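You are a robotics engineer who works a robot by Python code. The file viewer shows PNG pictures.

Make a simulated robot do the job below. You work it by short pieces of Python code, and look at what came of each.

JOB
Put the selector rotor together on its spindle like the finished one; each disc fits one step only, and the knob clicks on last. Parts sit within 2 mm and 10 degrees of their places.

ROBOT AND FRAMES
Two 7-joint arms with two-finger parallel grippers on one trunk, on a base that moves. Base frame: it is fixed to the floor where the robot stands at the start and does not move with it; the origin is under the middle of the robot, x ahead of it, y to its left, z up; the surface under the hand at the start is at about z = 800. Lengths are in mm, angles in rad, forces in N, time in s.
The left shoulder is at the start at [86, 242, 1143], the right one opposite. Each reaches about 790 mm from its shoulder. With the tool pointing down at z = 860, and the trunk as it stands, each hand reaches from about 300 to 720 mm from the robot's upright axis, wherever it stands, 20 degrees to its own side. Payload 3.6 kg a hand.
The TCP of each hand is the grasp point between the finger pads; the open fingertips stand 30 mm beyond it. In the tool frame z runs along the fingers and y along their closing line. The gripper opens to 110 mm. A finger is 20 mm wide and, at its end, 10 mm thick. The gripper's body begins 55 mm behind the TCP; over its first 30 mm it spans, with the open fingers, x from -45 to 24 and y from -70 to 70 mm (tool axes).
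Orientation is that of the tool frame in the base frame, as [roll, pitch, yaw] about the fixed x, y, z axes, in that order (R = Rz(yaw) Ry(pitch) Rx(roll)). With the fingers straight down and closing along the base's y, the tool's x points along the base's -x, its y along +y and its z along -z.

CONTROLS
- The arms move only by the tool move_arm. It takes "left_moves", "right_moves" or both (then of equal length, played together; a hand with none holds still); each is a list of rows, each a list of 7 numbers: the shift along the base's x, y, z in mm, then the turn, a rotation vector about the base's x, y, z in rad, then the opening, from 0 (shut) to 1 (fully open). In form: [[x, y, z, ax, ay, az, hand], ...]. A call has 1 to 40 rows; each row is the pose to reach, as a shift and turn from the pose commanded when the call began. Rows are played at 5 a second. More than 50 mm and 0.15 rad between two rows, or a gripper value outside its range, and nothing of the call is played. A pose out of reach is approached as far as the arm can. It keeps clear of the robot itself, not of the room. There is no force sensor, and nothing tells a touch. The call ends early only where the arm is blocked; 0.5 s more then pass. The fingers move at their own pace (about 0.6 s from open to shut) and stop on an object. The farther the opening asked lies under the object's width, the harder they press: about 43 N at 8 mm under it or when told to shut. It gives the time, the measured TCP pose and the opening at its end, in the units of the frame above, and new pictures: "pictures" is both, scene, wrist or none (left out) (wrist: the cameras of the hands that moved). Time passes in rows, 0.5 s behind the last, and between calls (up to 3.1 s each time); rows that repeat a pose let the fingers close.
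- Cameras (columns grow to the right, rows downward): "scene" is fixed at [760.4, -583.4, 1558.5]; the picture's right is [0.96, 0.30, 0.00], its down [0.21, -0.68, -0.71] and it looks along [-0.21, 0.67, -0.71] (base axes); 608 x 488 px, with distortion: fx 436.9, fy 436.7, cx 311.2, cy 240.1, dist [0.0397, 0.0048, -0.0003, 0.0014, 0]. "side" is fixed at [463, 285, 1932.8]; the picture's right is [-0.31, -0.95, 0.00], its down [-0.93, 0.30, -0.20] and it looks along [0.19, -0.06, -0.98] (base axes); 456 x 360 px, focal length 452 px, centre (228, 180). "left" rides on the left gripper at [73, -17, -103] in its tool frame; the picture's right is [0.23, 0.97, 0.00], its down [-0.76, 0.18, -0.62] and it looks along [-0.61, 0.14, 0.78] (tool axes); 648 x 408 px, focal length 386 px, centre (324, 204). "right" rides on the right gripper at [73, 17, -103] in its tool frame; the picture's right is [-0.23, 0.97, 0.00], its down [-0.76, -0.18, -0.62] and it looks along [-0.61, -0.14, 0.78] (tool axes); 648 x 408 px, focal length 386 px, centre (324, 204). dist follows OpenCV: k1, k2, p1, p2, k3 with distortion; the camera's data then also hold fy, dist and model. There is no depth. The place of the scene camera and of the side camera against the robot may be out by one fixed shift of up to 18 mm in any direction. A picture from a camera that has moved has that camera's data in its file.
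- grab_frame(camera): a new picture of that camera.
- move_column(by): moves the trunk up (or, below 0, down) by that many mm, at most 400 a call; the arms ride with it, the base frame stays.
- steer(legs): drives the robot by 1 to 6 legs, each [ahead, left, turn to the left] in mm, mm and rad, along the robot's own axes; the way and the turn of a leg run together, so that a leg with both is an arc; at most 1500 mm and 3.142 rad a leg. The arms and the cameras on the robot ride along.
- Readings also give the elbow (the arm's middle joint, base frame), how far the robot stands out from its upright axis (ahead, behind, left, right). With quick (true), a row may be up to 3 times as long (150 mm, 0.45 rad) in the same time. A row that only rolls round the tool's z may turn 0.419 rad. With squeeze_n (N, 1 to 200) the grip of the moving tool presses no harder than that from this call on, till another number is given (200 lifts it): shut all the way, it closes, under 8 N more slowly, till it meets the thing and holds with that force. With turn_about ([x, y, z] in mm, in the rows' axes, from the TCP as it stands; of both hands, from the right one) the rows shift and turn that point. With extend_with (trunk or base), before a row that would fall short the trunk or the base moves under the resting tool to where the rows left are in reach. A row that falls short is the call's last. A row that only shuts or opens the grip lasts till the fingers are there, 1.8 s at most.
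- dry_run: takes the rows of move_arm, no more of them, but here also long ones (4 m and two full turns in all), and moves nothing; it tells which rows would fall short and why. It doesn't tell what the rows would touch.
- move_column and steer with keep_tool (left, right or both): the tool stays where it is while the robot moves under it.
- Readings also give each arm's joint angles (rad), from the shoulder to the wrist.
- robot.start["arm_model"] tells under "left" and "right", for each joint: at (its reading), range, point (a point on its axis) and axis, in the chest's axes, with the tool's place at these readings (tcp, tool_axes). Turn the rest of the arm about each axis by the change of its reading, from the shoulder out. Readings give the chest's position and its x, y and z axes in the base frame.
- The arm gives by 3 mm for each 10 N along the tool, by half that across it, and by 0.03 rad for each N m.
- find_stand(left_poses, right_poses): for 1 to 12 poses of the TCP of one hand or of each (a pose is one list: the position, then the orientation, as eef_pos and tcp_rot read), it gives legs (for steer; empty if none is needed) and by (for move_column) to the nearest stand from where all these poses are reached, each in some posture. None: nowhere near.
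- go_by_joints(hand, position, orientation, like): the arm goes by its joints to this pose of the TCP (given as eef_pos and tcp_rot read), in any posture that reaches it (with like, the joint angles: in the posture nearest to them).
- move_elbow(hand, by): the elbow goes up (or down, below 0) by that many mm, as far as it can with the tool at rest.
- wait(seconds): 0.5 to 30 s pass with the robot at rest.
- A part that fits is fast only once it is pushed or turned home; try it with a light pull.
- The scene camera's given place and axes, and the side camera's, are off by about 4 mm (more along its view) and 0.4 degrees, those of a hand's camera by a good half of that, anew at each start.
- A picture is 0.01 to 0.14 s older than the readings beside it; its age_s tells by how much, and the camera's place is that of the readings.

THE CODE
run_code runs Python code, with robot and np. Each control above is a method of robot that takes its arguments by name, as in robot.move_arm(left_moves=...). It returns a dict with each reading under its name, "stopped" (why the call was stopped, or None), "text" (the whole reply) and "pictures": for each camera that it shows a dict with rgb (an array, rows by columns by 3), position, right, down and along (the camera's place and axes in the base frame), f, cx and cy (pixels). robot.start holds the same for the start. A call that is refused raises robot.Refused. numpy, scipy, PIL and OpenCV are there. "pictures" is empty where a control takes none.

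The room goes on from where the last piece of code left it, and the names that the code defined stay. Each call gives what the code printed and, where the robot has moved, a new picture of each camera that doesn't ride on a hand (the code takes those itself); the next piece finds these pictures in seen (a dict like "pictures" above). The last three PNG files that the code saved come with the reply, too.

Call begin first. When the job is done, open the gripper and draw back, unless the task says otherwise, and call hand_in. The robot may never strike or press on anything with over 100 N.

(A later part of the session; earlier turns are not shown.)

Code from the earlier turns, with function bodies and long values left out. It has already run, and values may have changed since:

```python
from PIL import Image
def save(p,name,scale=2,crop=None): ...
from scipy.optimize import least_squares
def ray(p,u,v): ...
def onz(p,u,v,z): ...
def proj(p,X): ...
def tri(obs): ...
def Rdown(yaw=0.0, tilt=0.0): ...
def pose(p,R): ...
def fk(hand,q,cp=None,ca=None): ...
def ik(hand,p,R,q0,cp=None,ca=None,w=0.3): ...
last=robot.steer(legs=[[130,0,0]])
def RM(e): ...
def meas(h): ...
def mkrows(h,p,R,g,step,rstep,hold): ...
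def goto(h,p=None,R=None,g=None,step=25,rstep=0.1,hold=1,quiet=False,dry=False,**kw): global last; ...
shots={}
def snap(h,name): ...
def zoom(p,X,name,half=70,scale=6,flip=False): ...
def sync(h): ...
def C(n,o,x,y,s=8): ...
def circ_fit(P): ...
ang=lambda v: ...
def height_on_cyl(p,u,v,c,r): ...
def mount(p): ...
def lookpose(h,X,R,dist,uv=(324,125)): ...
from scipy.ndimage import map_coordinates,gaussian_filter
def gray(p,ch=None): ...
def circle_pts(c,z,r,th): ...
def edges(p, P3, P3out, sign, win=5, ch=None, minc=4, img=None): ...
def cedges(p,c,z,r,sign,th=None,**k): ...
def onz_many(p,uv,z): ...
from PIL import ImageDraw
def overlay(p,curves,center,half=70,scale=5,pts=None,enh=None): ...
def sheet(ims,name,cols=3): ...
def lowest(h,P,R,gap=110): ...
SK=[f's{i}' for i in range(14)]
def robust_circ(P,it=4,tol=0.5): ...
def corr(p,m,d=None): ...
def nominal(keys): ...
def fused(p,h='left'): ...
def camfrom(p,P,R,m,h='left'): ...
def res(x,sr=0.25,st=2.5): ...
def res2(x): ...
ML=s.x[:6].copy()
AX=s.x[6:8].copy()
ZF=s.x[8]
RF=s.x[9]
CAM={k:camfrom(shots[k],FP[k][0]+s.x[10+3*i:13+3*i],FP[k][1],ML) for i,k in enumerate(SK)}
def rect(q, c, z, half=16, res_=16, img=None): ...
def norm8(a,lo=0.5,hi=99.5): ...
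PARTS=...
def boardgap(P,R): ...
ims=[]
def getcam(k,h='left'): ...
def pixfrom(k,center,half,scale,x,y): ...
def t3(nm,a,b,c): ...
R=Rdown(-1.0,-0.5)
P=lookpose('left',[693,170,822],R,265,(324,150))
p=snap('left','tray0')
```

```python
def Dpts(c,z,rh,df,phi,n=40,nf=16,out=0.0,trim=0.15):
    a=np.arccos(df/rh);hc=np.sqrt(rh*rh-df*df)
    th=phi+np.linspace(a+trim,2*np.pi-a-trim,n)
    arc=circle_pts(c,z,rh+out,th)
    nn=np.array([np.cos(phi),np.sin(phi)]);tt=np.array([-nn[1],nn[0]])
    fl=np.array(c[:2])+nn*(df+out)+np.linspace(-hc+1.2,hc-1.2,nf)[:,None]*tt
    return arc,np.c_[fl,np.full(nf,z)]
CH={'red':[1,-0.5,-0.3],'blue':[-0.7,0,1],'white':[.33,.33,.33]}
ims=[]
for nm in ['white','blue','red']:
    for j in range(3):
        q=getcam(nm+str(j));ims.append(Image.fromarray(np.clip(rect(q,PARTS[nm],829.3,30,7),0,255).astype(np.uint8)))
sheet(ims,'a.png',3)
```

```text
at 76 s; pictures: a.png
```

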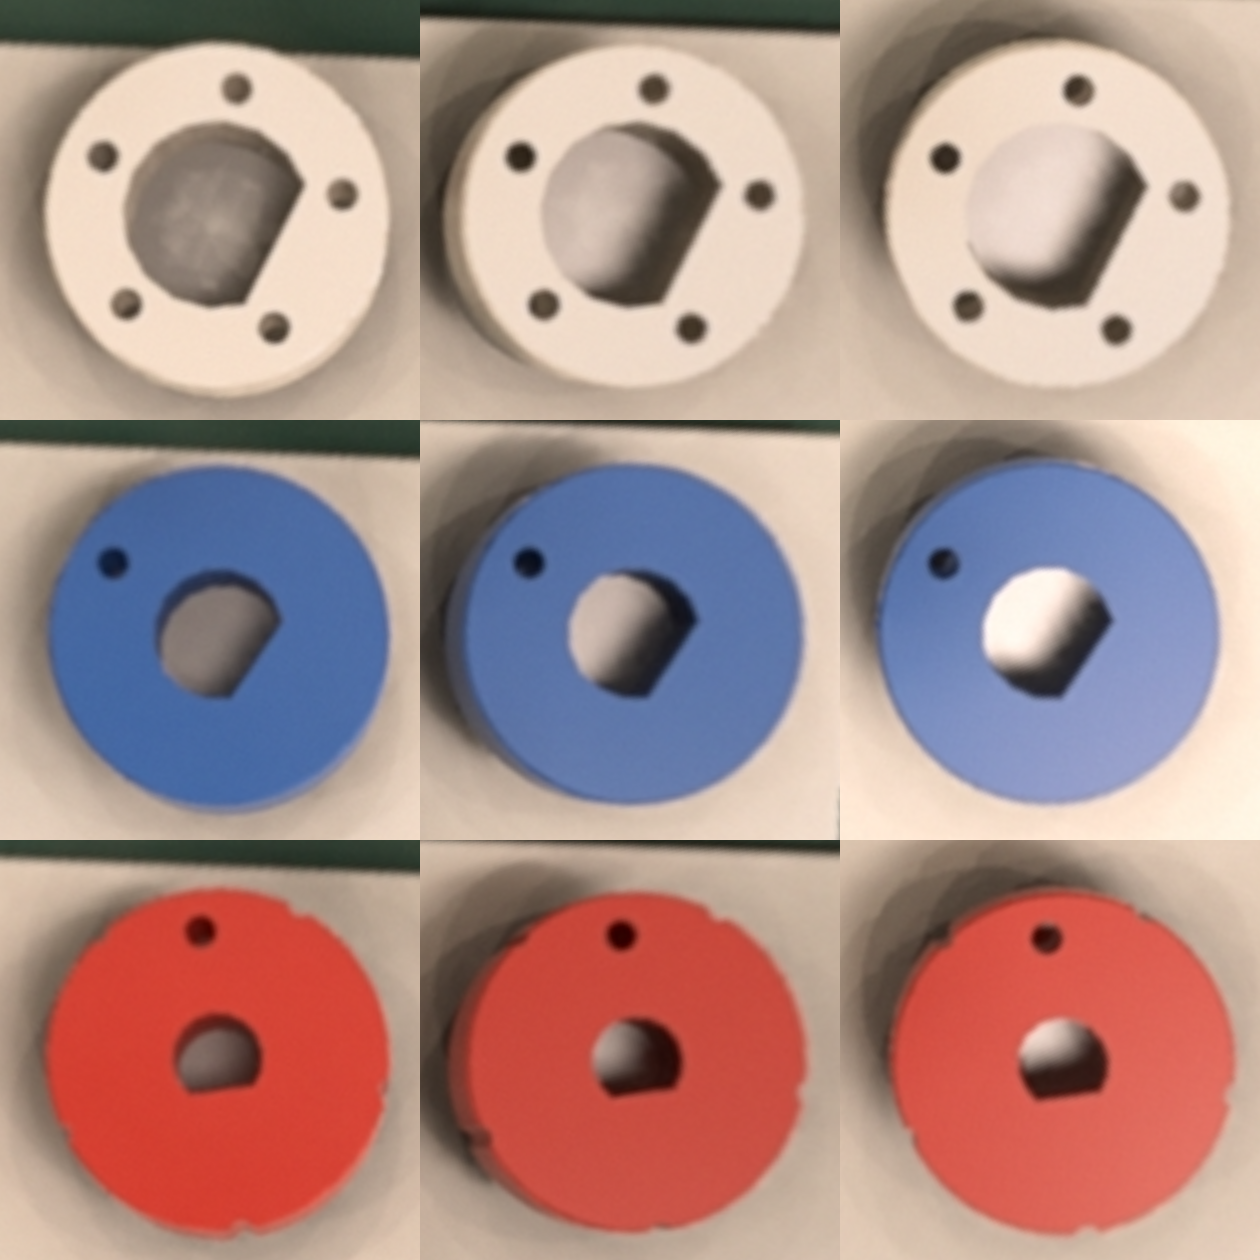

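```python
def Dres(P,c,rh,df,phi):
    v=P[:,:2]-c;nn=np.array([np.cos(phi),np.sin(phi)])
    return np.maximum(np.linalg.norm(v,axis=1)-rh,v@nn-df)
def fit_disc(q,nm,c,z,rh,df,phi,free=True,wins=(5,3,2),show=False):
    x=np.r_[c[:2],phi,rh,df]
    for w in wins:
        a,f=Dpts(x[:2],z,x[3],x[4],x[2]);a2,f2=Dpts(x[:2],z,x[3],x[4],x[2],out=0.3)
        e=np.vstack([edges(q,a,a2,+1,win=w,ch=CH[nm],minc=3),edges(q,f,f2,+1,win=w,ch=CH[nm],minc=3)])
        P=onz_many(q,e,z)
        s=least_squares(lambda y:np.r_[Dres(P,y[:2],y[3],y[4],y[2]),(y[3:]-[rh,df])*(0.01 if free else 100)],x,loss='soft_l1',f_scale=0.15);x=s.x
    return x,e
D0={'white':([699.4,253.3],13.2,9.6,-117),'blue':([690.6,98.5],9.2,6.4,-124),'red':([698.4,336.3],6.3,4.3,-174)}
DF={}
for nm,(c,rh,df,ph) in D0.items():
    xs=[]
    for j in range(3):
        q=getcam(nm+str(j));x,e=fit_disc(q,nm,np.array(c),829.3,rh,df,np.radians(ph))
        # outer rim, far side only
        az=np.arctan2(*(x[:2]-q['position'][:2])[::-1])
        eo=cedges(q,x[:2],829.3,24.5,-1,th=az+np.linspace(-1.7,1.7,60),win=3,ch=CH[nm],minc=2)
        co,ro,m=robust_circ(onz_many(q,eo,829.3),tol=0.2)
        print(nm,j,x[:2],round(np.degrees(x[2]),1),x[3:],'outer',co,round(ro,2));xs.append(x)
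    DF[nm]=np.mean(xs,0)
ims=[]
for dz in [8.3,17.3,26.3,36.3]:
    acc=0
    for k in SK:
        g=gray(CAM[k]);g=np.log(g+10);g=g-gaussian_filter(g,2.5)
        acc=acc+rect(CAM[k],AX,ZF+dz,15,22,img=g)
    im=norm8(acc).convert('RGB');ims.append(im)
sheet(ims,'a.png',2)
```

```text
white 0 [699.34 253.11] -117.0 [13.19  9.39] outer [699.3  252.98] 24.45
white 1 [699.33 253.63] -116.9 [13.15  9.48] outer [699.12 253.53] 24.32
white 2 [699.2  252.89] -117.1 [13.24  9.48] outer [699.04 252.65] 24.31
blue 0 [690.34  97.72] -123.9 [9.12 6.43] outer [690.18  97.7 ] 24.18
blue 1 [690.57  98.61] -123.7 [9.12 6.78] outer [690.26  98.51] 24.14
blue 2 [690.87  99.62] -123.7 [9.3  7.15] outer [690.36  98.99] 24.05
red 0 [698.81 335.88] -172.0 [6.27 4.51] outer [698.51 335.8 ] 24.48
red 1 [698.31 335.94] -172.2 [6.25 4.43] outer [698.15 335.95] 24.24
red 2 [698.12 335.13] -171.6 [6.28 4.72] outer [697.97 334.94] 24.33
at 76 s; pictures: a.png
```

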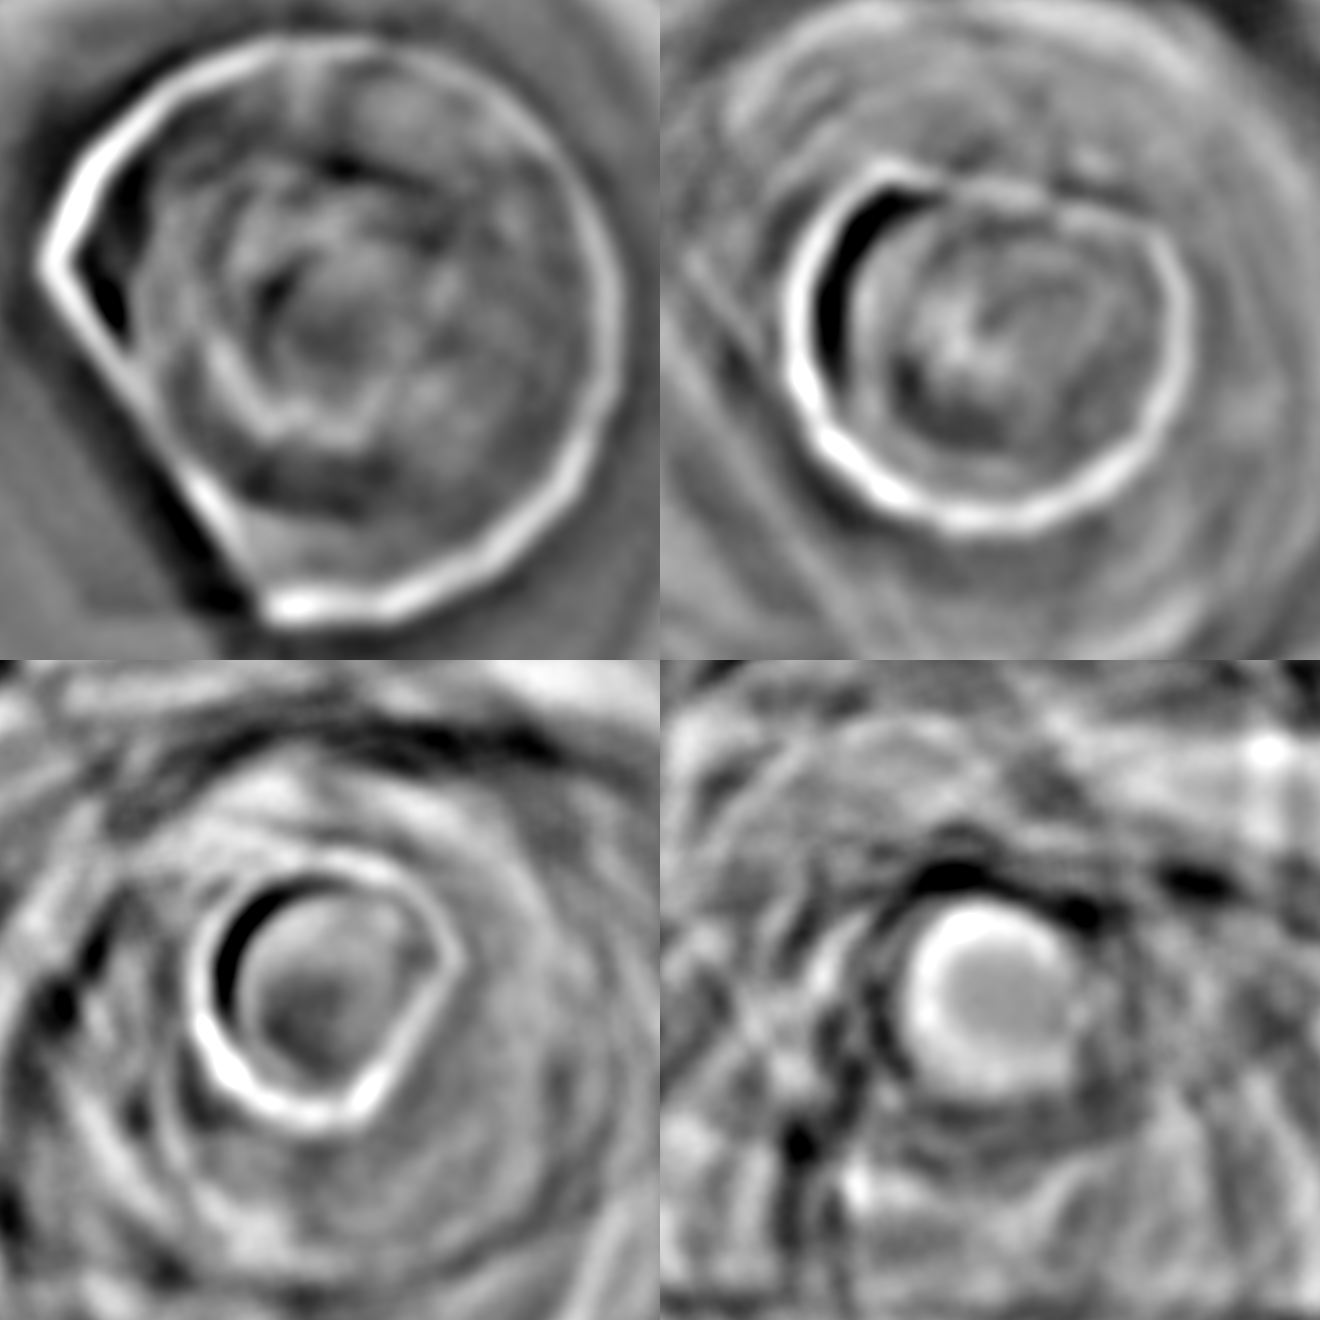

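```python
def stack(dz,half=15,rs=22,keys=SK):
    acc=0
    for k in keys:
        g=gray(CAM[k]);g=np.log(g+10);g=g-gaussian_filter(g,2.5)
        acc=acc+rect(CAM[k],AX,ZF+dz,half,rs,img=g)
    return acc/len(keys)
def samp(A,P,half=15,rs=22):
    return map_coordinates(A,[(AX[0]-P[:,0]+half)*rs-0.5,(AX[1]-P[:,1]+half)*rs-0.5],order=1)
from scipy.optimize import minimize
for dzs,x0 in [([7.5,8,8.5,9],[12.7,9,122]),([16.5,17,17.5,18],[8.8,6.2,-14.5]),([25.5,26,26.5,27],[5.8,4,-122])]:
    for dz in dzs:
        A=stack(dz)
        def f(x):
            a,fl=Dpts(AX+x[3:5],0,x[0],x[1],np.radians(x[2]),n=80,nf=30);return -samp(A,np.vstack([a,fl])).mean()
        x0_=np.r_[x0,0,0];o=minimize(f,x0_,method='Nelder-Mead',options={'initial_simplex':np.vstack([x0_,x0_+np.diag([.2,.2,2,.2,.2])]),'xatol':1e-3,'fatol':1e-7});print(dz,o.x,round(-o.fun,4))
ims=[Image.fromarray(np.clip(np.mean([rect(CAM[k],AX,z,60,5) for k in ['s1','s2','s3','s4','s5','s6','s10','s11','s12','s9']],0),0,255).astype(np.uint8)) for z in [820,824,828,832]]
sheet(ims,'a.png',2)
```

```text
7.5 [ 12.62   8.88 124.69   0.29   0.03] 0.0735
8 [ 12.67   8.93 124.65   0.22   0.05] 0.0787
8.5 [ 12.72   8.97 124.16   0.13   0.08] 0.0799
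9 [ 12.76   9.   124.09   0.05   0.12] 0.0763
16.5 [  8.68   5.69 -13.97   0.38   0.09] 0.0738
17 [  8.71   5.79 -13.52   0.26   0.09] 0.0793
17.5 [  8.73   5.89 -13.68   0.15   0.1 ] 0.0812
18 [  8.77   5.99 -13.42   0.06   0.13] 0.0779
25.5 [   5.78    4.18 -126.26    0.33    0.18] 0.0564
26 [   5.82    4.2  -126.53    0.2     0.17] 0.061
26.5 [   5.86    4.25 -125.72    0.11    0.19] 0.0615
27 [   5.9     4.37 -125.6     0.06    0.23] 0.0573
at 76 s; pictures: a.png
```

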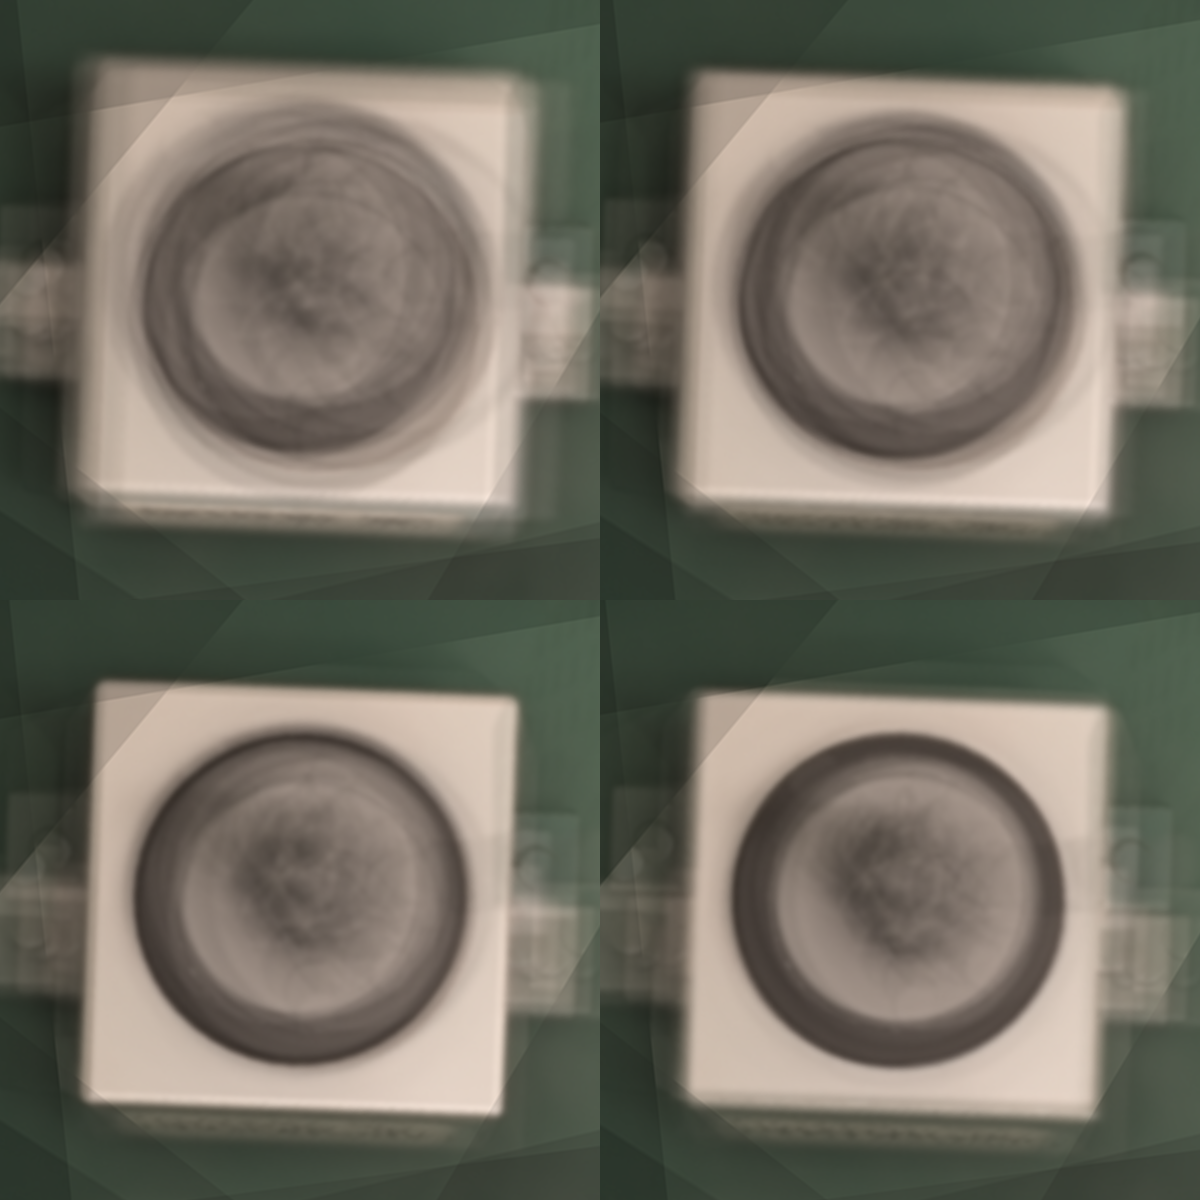

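```python
def draw_rect(q,c,z,half,rs,curves,col=(0,255,0),gamma=True):
    im=norm8(rect(q,c,z,half,rs)).convert('RGB');d=ImageDraw.Draw(im)
    for cv in curves:
        for P in cv:
            x=(c[1]-P[1]+half)*rs;y=(c[0]-P[0]+half)*rs;d.ellipse([x-1,y-1,x+1,y+1],fill=col)
    return im
ims=[]
for (dz,rh,df,ph,half),ks in zip([(8.5,12.72,8.97,124.2,15),(17.5,8.73,5.9,-13.6,11),(26.5,5.86,4.25,-125.8,7.5)],[['s3','s4','s7','s9'],['s6','s7','s8','s13'],['s1','s0','s8','s13']]):
    for k in ks:
        ims.append(draw_rect(CAM[k],AX,ZF+dz,half,195/half,Dpts(AX+[0.1,0.1],0,rh,df,np.radians(ph),n=14,nf=4,trim=0)))
sheet(ims,'a.png',4)
```

```text
at 76 s; pictures: a.png
```

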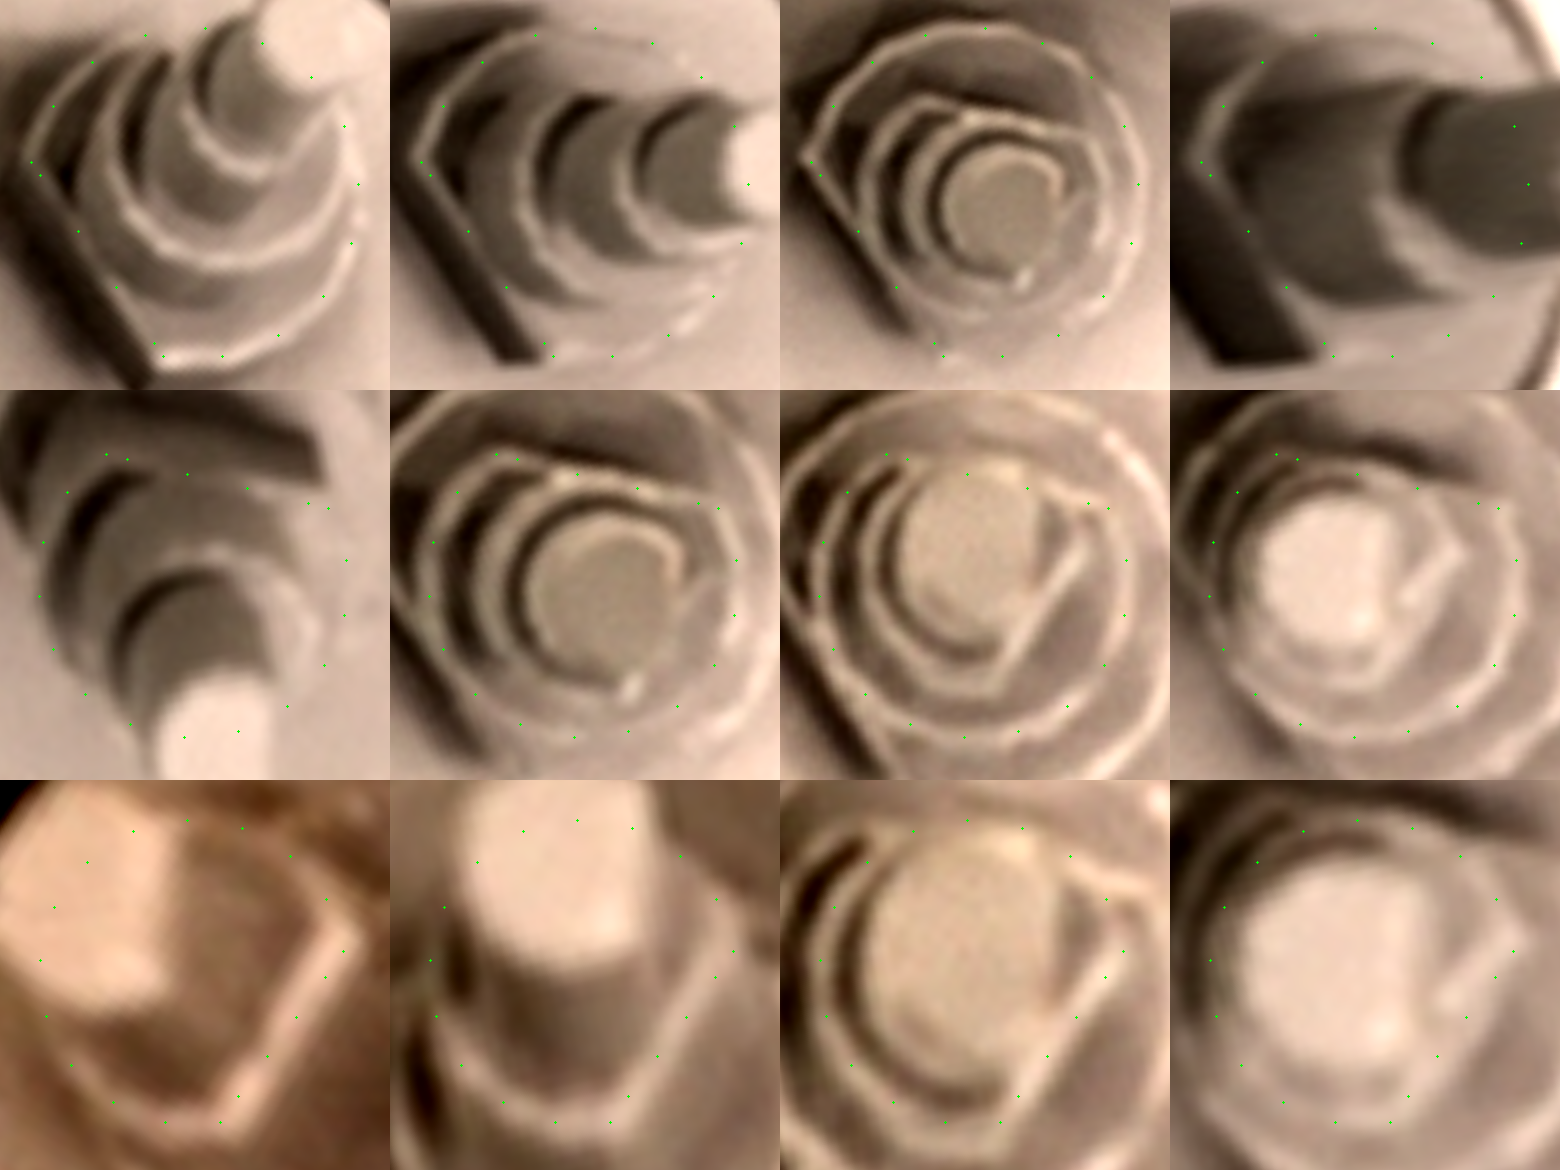

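```python
goto('left',[640,300,980],Rdown(-0.5,-0.1),hold=0)
goto('left',[660,420,1020],Rdown(0,0),hold=0);sync('left')
MR=np.zeros(6)
SP=np.array([AX[0],AX[1],855.])
RV=[(0.9,0,190,(324,130)),(0.9,-0.35,200,(324,150)),(0,0,190,(324,130)),(-0.9,0.1,190,(324,130)),(-1.6,0.42,180,(324,125)),(-2.4,0.1,190,(324,130)),(-3.1,0.15,190,(324,130))]
q0=np.array(last['right_joint angles'])
for yaw,tilt,dist,uv in RV:
    R=Rdown(yaw,tilt);P=lookpose('right',SP,R,dist,uv);q,e=ik('right',P,R,np.array([2.1,0.2,-1.6,1.6,-1.7,1.8,-1.7-yaw]))
    print(P,lowest('right',P,R),q,round(e,1),fk('right',q)[2][3])
goto('right',[550,200,1000],Rdown(0),dry=True)
```

```text
left t 77.8 pos [638.2 301.4 982.4] err [-1.8  1.4  2.4] roterr(deg) [0.05 0.17 0.31] gap 109.9 q [1.52, 1.005, -1.192, 1.831, 2.169, -2.075, 0.997] elb [405.1, 490.7, 1114.3]
left t 79.4 pos [ 658.7  421.  1020.7] err [-1.3  1.   0.7] roterr(deg) [-0.38  0.17  0.26] gap 109.9 q [1.695, 1.079, -1.285, 1.482, 2.344, -2.264, 1.216] elb [387.6, 503.6, 1148.1]
[534.31 213.77 919.12] (np.float64(889.1167485740414), np.float64(617.1173206607634)) [ 1.72 -0.4  -1.68  1.14 -2.09  1.7  -3.  ] 16.7 [ 491.22  -94.08 1136.71]
[510.26 188.38 909.95] (np.float64(878.3391636837183), np.float64(579.6430104628123)) [ 1.8  -0.24 -1.8   1.6  -2.21  1.33 -2.49] 0.0 [ 511.8  -140.89 1156.66]
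[532.6  225.55 919.12] (np.float64(889.1167485740414), np.float64(577.601156966911)) [ 1.63 -0.4  -1.57  1.13 -2.26  1.79 -2.16] 23.9 [ 489.22  -93.93 1113.7 ]
[544.79 229.15 920.1 ] (np.float64(889.2507205554498), np.float64(630.8639034310033)) [ 1.64 -0.4  -1.57  1.05 -2.14  1.71 -1.31] 18.9 [ 489.46  -93.93 1115.66]
[547.77 204.4  909.09] (np.float64(877.6193325056079), np.float64(617.7276684971552)) [ 1.68 -0.18 -1.7   1.38 -1.96  1.2  -0.3 ] 0.0 [ 516.19 -158.4  1121.5 ]
[553.29 222.84 920.1 ] (np.float64(889.2507205554498), np.float64(627.8470006719288)) [ 1.63 -0.4  -1.57  1.11 -2.3   1.74  0.24] 13.5 [ 489.3   -93.93 1114.32]
[549.14 217.45 920.35] (np.float64(889.1893233586211), np.float64(630.2610742077318)) [ 1.62 -0.4  -1.57  1.17 -2.43  1.82  0.95] 16.2 [ 488.98  -93.93 1111.85]
right hand would fall short: row 19, 20 (row 19: joint 2 at its end (1 is at the shoulder); short by 9.0 mm and 0.0 rad; no clear posture reaches the last pose from here; it does with the base 71.0 mm ahead and 71.0 to the left; it does with the tool turned by [0.192, 0.192, 0.0] rad about the base axes; with extend_with the robot looks for a place from which the rows are in reach)
at 79 s; pictures: scene, side
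```

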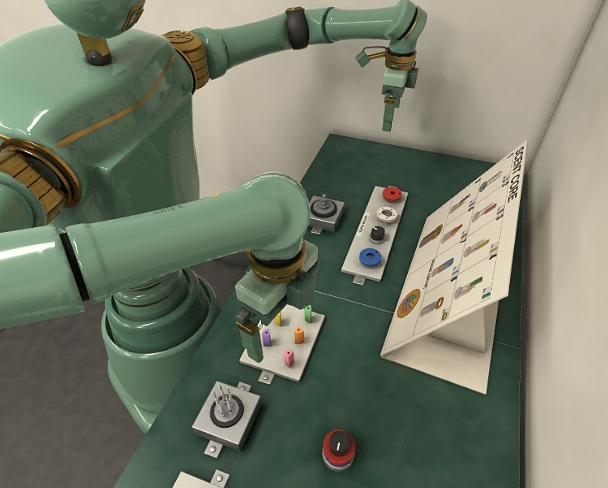

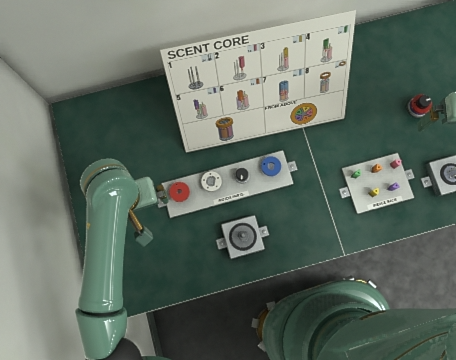

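```python
goto('right',[560,20,1000],Rdown(0.3,-0.2),hold=0);sync('right')
ims=[]
def rview(name,yaw,tilt,dist,uv,X=SP):
    R=Rdown(yaw,tilt);P=lookpose('right',X,R,dist,uv);print(P,lowest('right',P,R))
    goto('right',P,R,rstep=0.14,hold=3);sync('right');p=snap('right',name)
    ims.append(overlay(getcam(name,'right'),[],SP-[0,0,8],65,6))
rview('r0',0.9,-0.35,215,(324,150))
goto('right',[520,130,980],Rdown(0,0),rstep=0.14,hold=0);sync('right')
goto('right',[540,150,970],Rdown(-1.6,0.4),rstep=0.14,hold=0);sync('right')
rview('r1',-1.6,0.42,188,(324,125))
rview('r2',-2.2,0.36,188,(324,135))
rview('r3',-2.2,0.58,186,(324,125))
sheet(ims,'a.png',2)
```

```text
right t 82.2 pos [558.2  22.8 996.6] err [-1.8  2.8 -3.4] roterr(deg) [-0.14 -0.04 -0.57] gap 110.1 q [2.189, 0.159, -1.864, 1.895, -1.838, 1.428, -2.155] elb [505.6, -260.9, 1266.7]
resync right
[501.8  180.49 919.51] (np.float64(887.8960528592484), np.float64(571.1902118490184))
right t 84.4 pos [500.6 181.7 921.1] err [-1.2   1.21  1.59] roterr(deg) [-0.09 -0.11  0.56] gap 110.1 q [2.009, -0.257, -1.895, 1.674, -2.004, 1.154, -2.358] elb [506.1, -137.6, 1206.5]
right t 86.3 pos [520.4 129.3 982.4] err [ 0.4 -0.7  2.4] roterr(deg) [-0.15  0.06  0.21] gap 110.1 q [2.089, -0.197, -1.798, 1.497, -1.677, 1.573, -1.998] elb [500.8, -152.3, 1234.4]
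right t 89.1 pos [540.2 148.8 972.5] err [ 0.2 -1.2  2.5] roterr(deg) [ 0.28 -0.15 -0.15] gap 110.1 q [1.85, 0.007, -1.639, 1.658, -1.895, 1.286, -0.243] elb [529.4, -213.5, 1167.6]
[548.6  204.71 917.04] (np.float64(885.5699246790917), np.float64(618.5533505241875))
right t 90.5 pos [548.7 202.9 918. ] err [ 0.1  -1.81  0.96] roterr(deg) [-0.23 -0.02  0.3 ] gap 110.1 q [1.737, -0.173, -1.7, 1.408, -1.923, 1.208, -0.29] elb [521.2, -159.5, 1131.0]
[544.3  212.12 917.3 ] (np.float64(885.7000225552638), np.float64(608.5774878307383))
right t 92.2 pos [547.9 211.5 917.8] err [ 3.6  -0.62  0.5 ] roterr(deg) [ 0.17 -0.36  0.06] gap 110.1 q [1.768, -0.274, -1.728, 1.421, -2.196, 1.367, 0.438] elb [510.4, -127.8, 1139.3]
[532.92 198.46 911.62] (np.float64(881.0493940997357), np.float64(600.0746077459107))
right t 93.3 pos [534.4 197.2 913.6] err [ 1.48 -1.26  1.98] roterr(deg) [ 0.11 -0.24  0.06] gap 110.1 q [1.728, -0.152, -1.768, 1.693, -2.496, 1.253, 0.745] elb [522.8, -167.6, 1127.1]
at 93 s; pictures: scene, side, a.png
```

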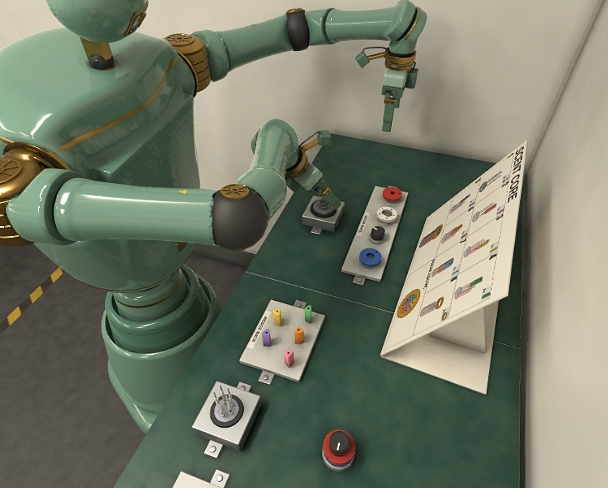

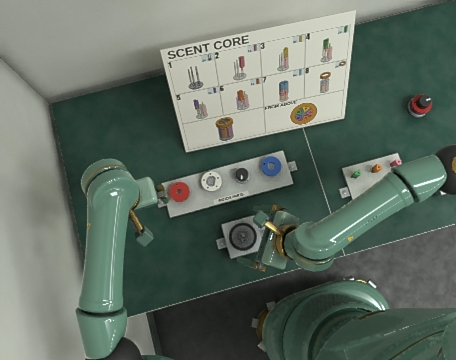

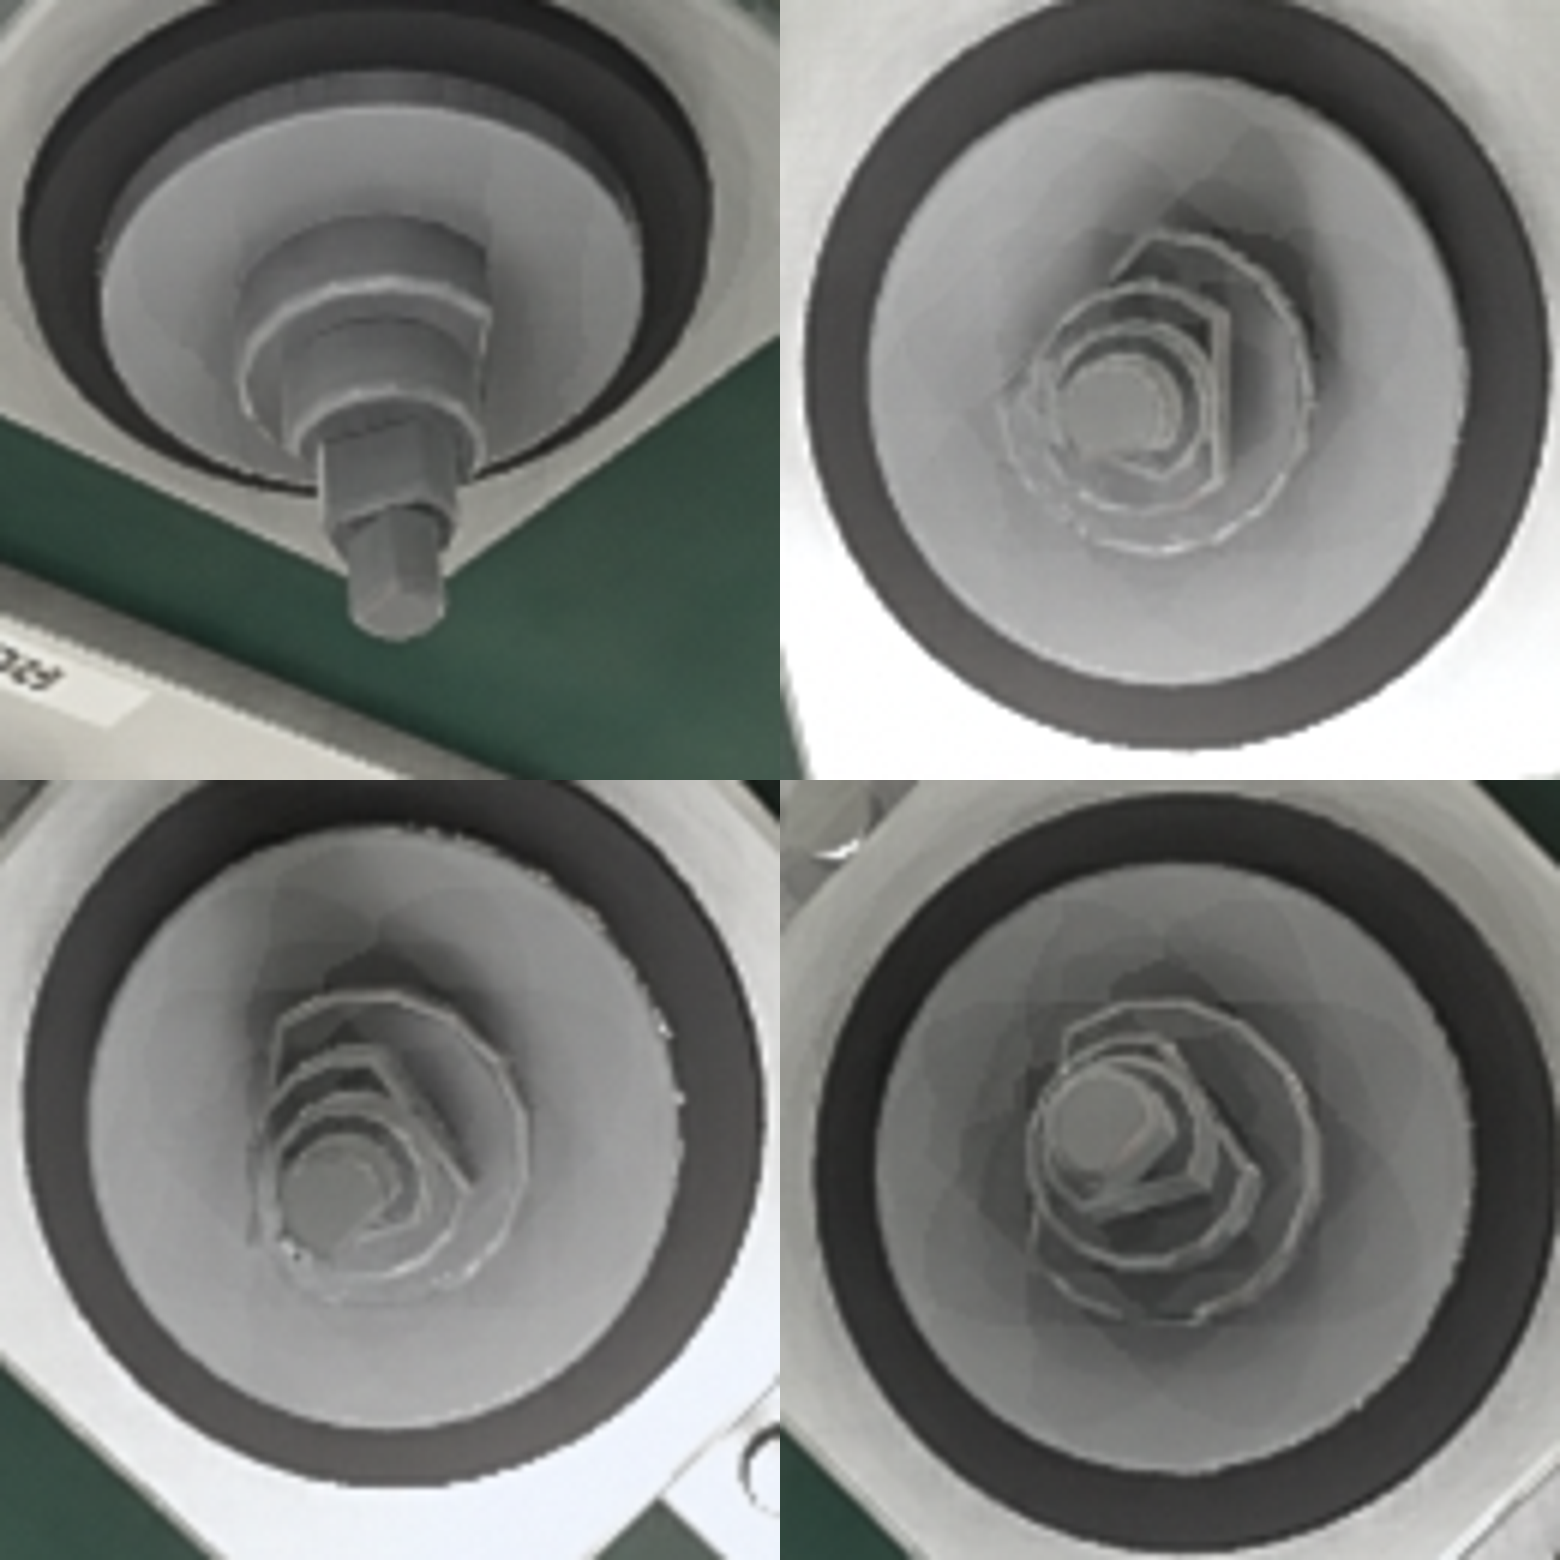

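```python
def reg_flange(q):
    c=AX.copy();r_=RF
    for w in [10,7,4,2]:
        e=cedges(q,c,ZF,r_,-1,win=w,minc=8);c,r_,m=robust_circ(onz_many(q,e,ZF),tol=0.2)
    e=e[m]
    def f(d):
        q2=dict(q);q2['position']=q['position']+d;return np.linalg.norm(onz_many(q2,e,ZF)[:,:2]-AX,axis=1)-RF
    d=least_squares(f,np.zeros(3),loss='soft_l1',f_scale=0.1).x
    q2=dict(q);q2['position']=q['position']+d;return q2,d
for k in ['r0','r1','r2','r3']:
    CAM[k],d=reg_flange(getcam(k,'right'));print(k,d,CAM[k]['R'].T@d)
ims=[]
for (dz,rh,df,ph,half) in [(8.5,12.72,8.97,124.2,15),(17.5,8.73,5.9,-13.6,11),(26.5,5.86,4.25,-124,7.5),(36.3,4,3,-91,6)]:
    for k in ['r0','r1','r2','r3']:
        ims.append(draw_rect(CAM[k],AX,ZF+dz,half,195/half,Dpts(AX,0,rh,df,np.radians(ph),n=14,nf=4,trim=0)))
sheet(ims,'a.png',4)
```

```text
r0 [-0.37  1.65 -0.7 ] [-0.77  1.3   1.02]
r1 [ 1.84 -0.21 -0.21] [-0.24  1.84  0.13]
r2 [ 0.19 -2.31 -0.03] [-1.66  1.51 -0.6 ]
r3 [ 0.6  -1.57 -0.84] [-1.23  1.41  0.2 ]
at 93 s; pictures: a.png
```

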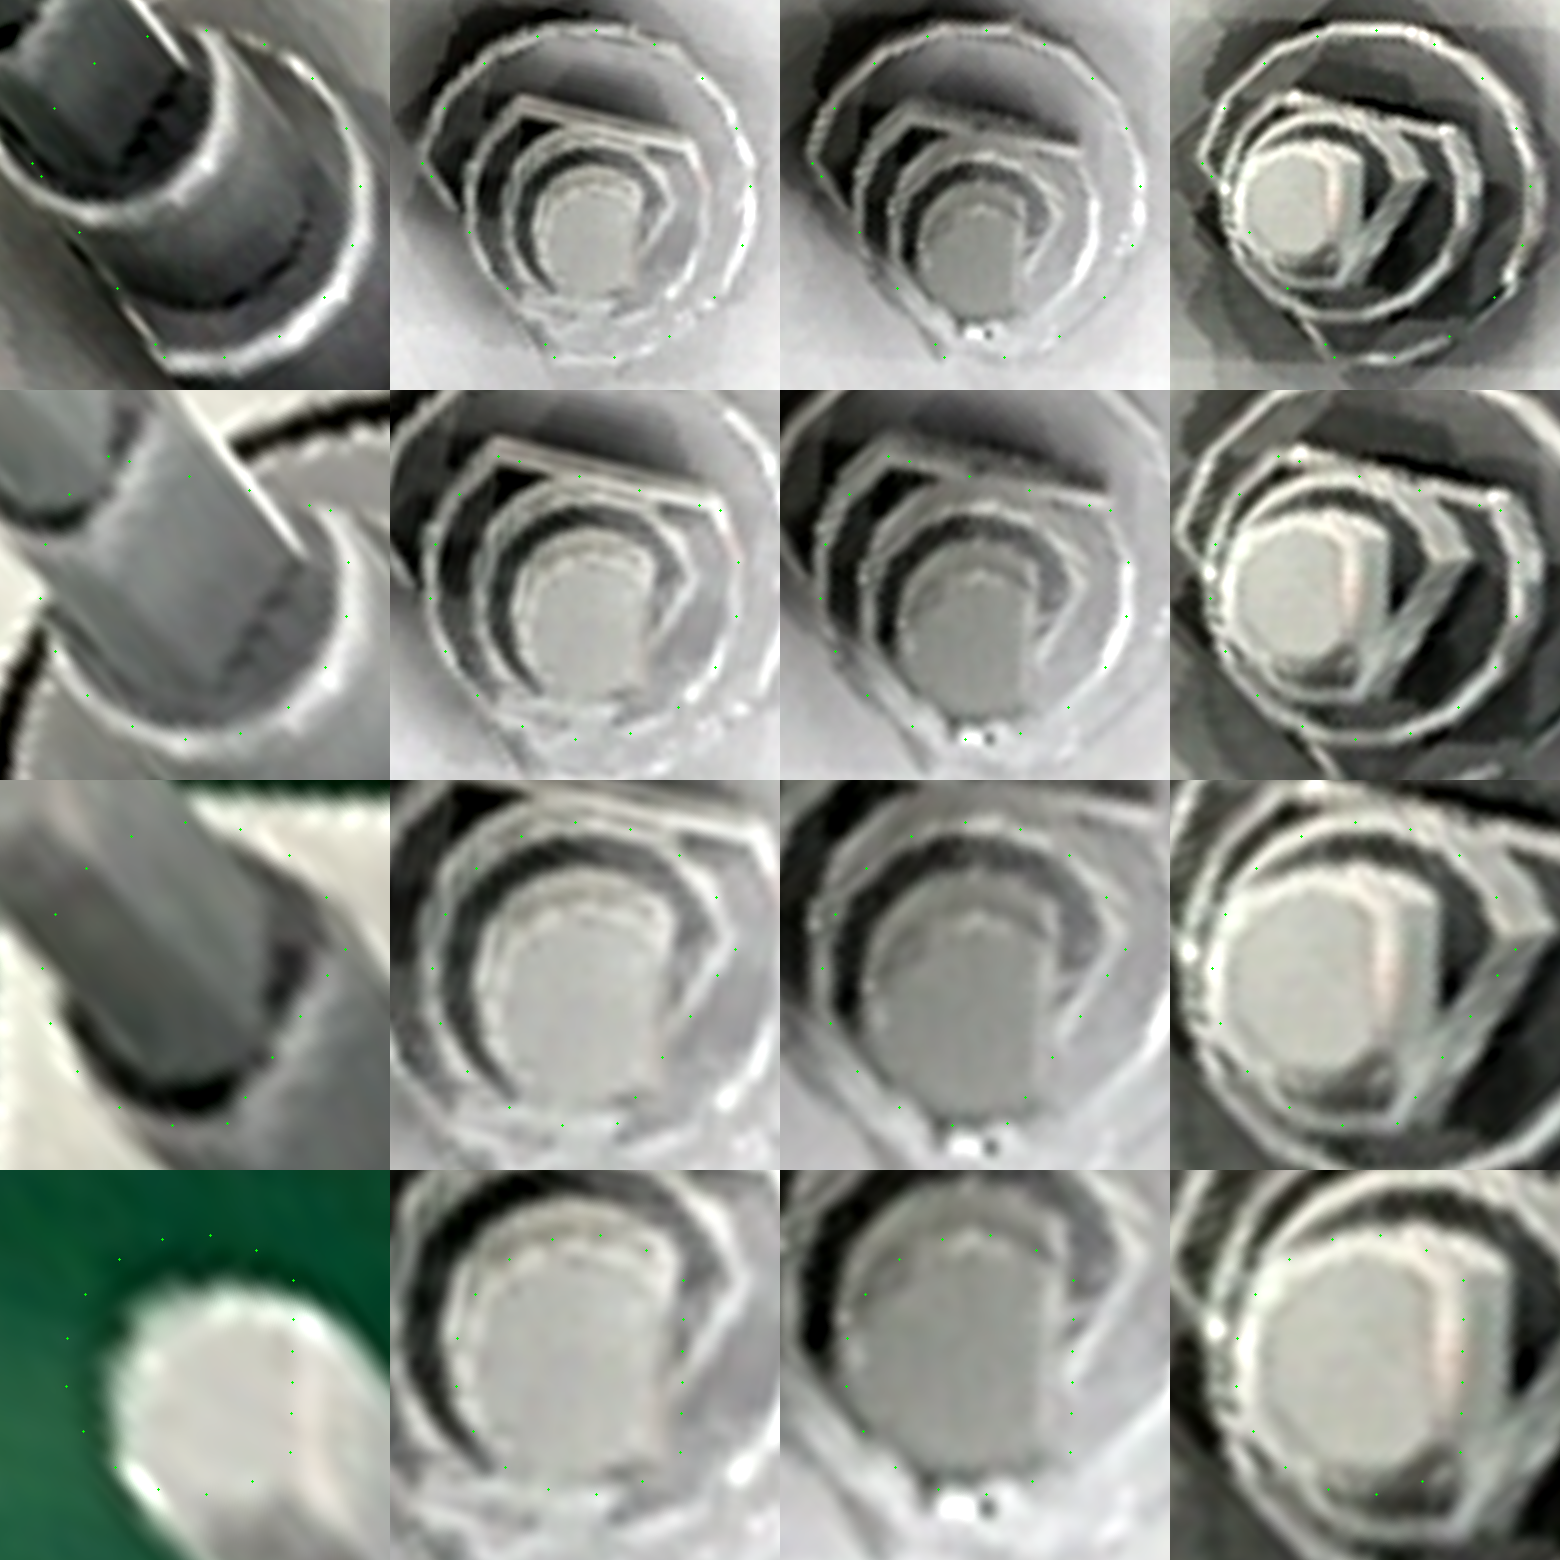

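```python
def flat_angle(q,z,df,ph0,hl,w=(-1.0,1.4),c=None):
    c=AX if c is None else c
    G=np.log(gaussian_filter(gray(q),0.5)+10)
    n0=np.array([np.cos(np.radians(ph0)),np.sin(np.radians(ph0))]);m=c+n0*df
    angs=ph0+np.arange(-12,12.01,0.25);sc=[];tot=None
    ss=np.arange(w[0],w[1],0.1);tt=np.linspace(-hl,hl,50)
    for a in angs:
        n=np.array([np.cos(np.radians(a)),np.sin(np.radians(a))]);t=np.array([-n[1],n[0]])
        P=m+ss[:,None,None]*n+tt[None,:,None]*t
        uv=proj(q,np.c_[P.reshape(-1,2),np.full(P.shape[0]*P.shape[1],z)])
        V=map_coordinates(G,[uv[:,1],uv[:,0]],order=1).reshape(P.shape[:2])
        g=np.gradient(V,axis=0);sc.append((g.mean(1)**2).sum()/((g**2).mean(1).sum()+1e-9))
    sc=np.array(sc);i=sc.argmax();return angs[i],sc[i]
for nm,(dz,df,ph,hl) in {'1':(8.5,9,123,7.5),'2':(17.5,6,-13.6,5),'3':(26.5,4.25,-124,3),'pin':(36,2.9,-91,1.9)}.items():
    out=[(k,)+flat_angle(CAM[k],ZF+dz,df,ph,hl) for k in SK+['r0','r1','r2','r3']]
    print(nm,[(k,float(a),round(float(s_),2)) for k,a,s_ in out if s_>0.75])
```

```text
1 [('s3', 125.25, 0.79), ('s4', 126.5, 0.79), ('s8', 123.5, 0.76), ('s9', 126.0, 0.75), ('s10', 126.5, 0.85), ('s11', 127.75, 0.77)]
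2 [('s7', -12.1, 0.79), ('s9', -1.5999999999999996, 0.83), ('s13', -13.85, 0.77)]
3 [('s0', -119.5, 0.97), ('s1', -121.0, 0.99), ('s2', -120.75, 0.85), ('s8', -125.0, 0.88), ('s11', -123.5, 0.76), ('s12', -122.25, 0.91), ('s13', -120.25, 0.89), ('r0', -118.0, 0.82), ('r3', -123.0, 0.82)]
pin [('s0', -87.5, 0.89), ('s1', -98.0, 0.97), ('s2', -83.0, 0.76), ('s4', -83.75, 0.99), ('s6', -90.75, 0.96), ('s8', -101.5, 0.86), ('s9', -89.75, 0.97), ('s10', -79.0, 0.91), ('s11', -103.0, 0.81), ('s13', -103.0, 0.78), ('r3', -93.75, 0.8)]
at 93 s; pictures: none, as the robot has not moved
```

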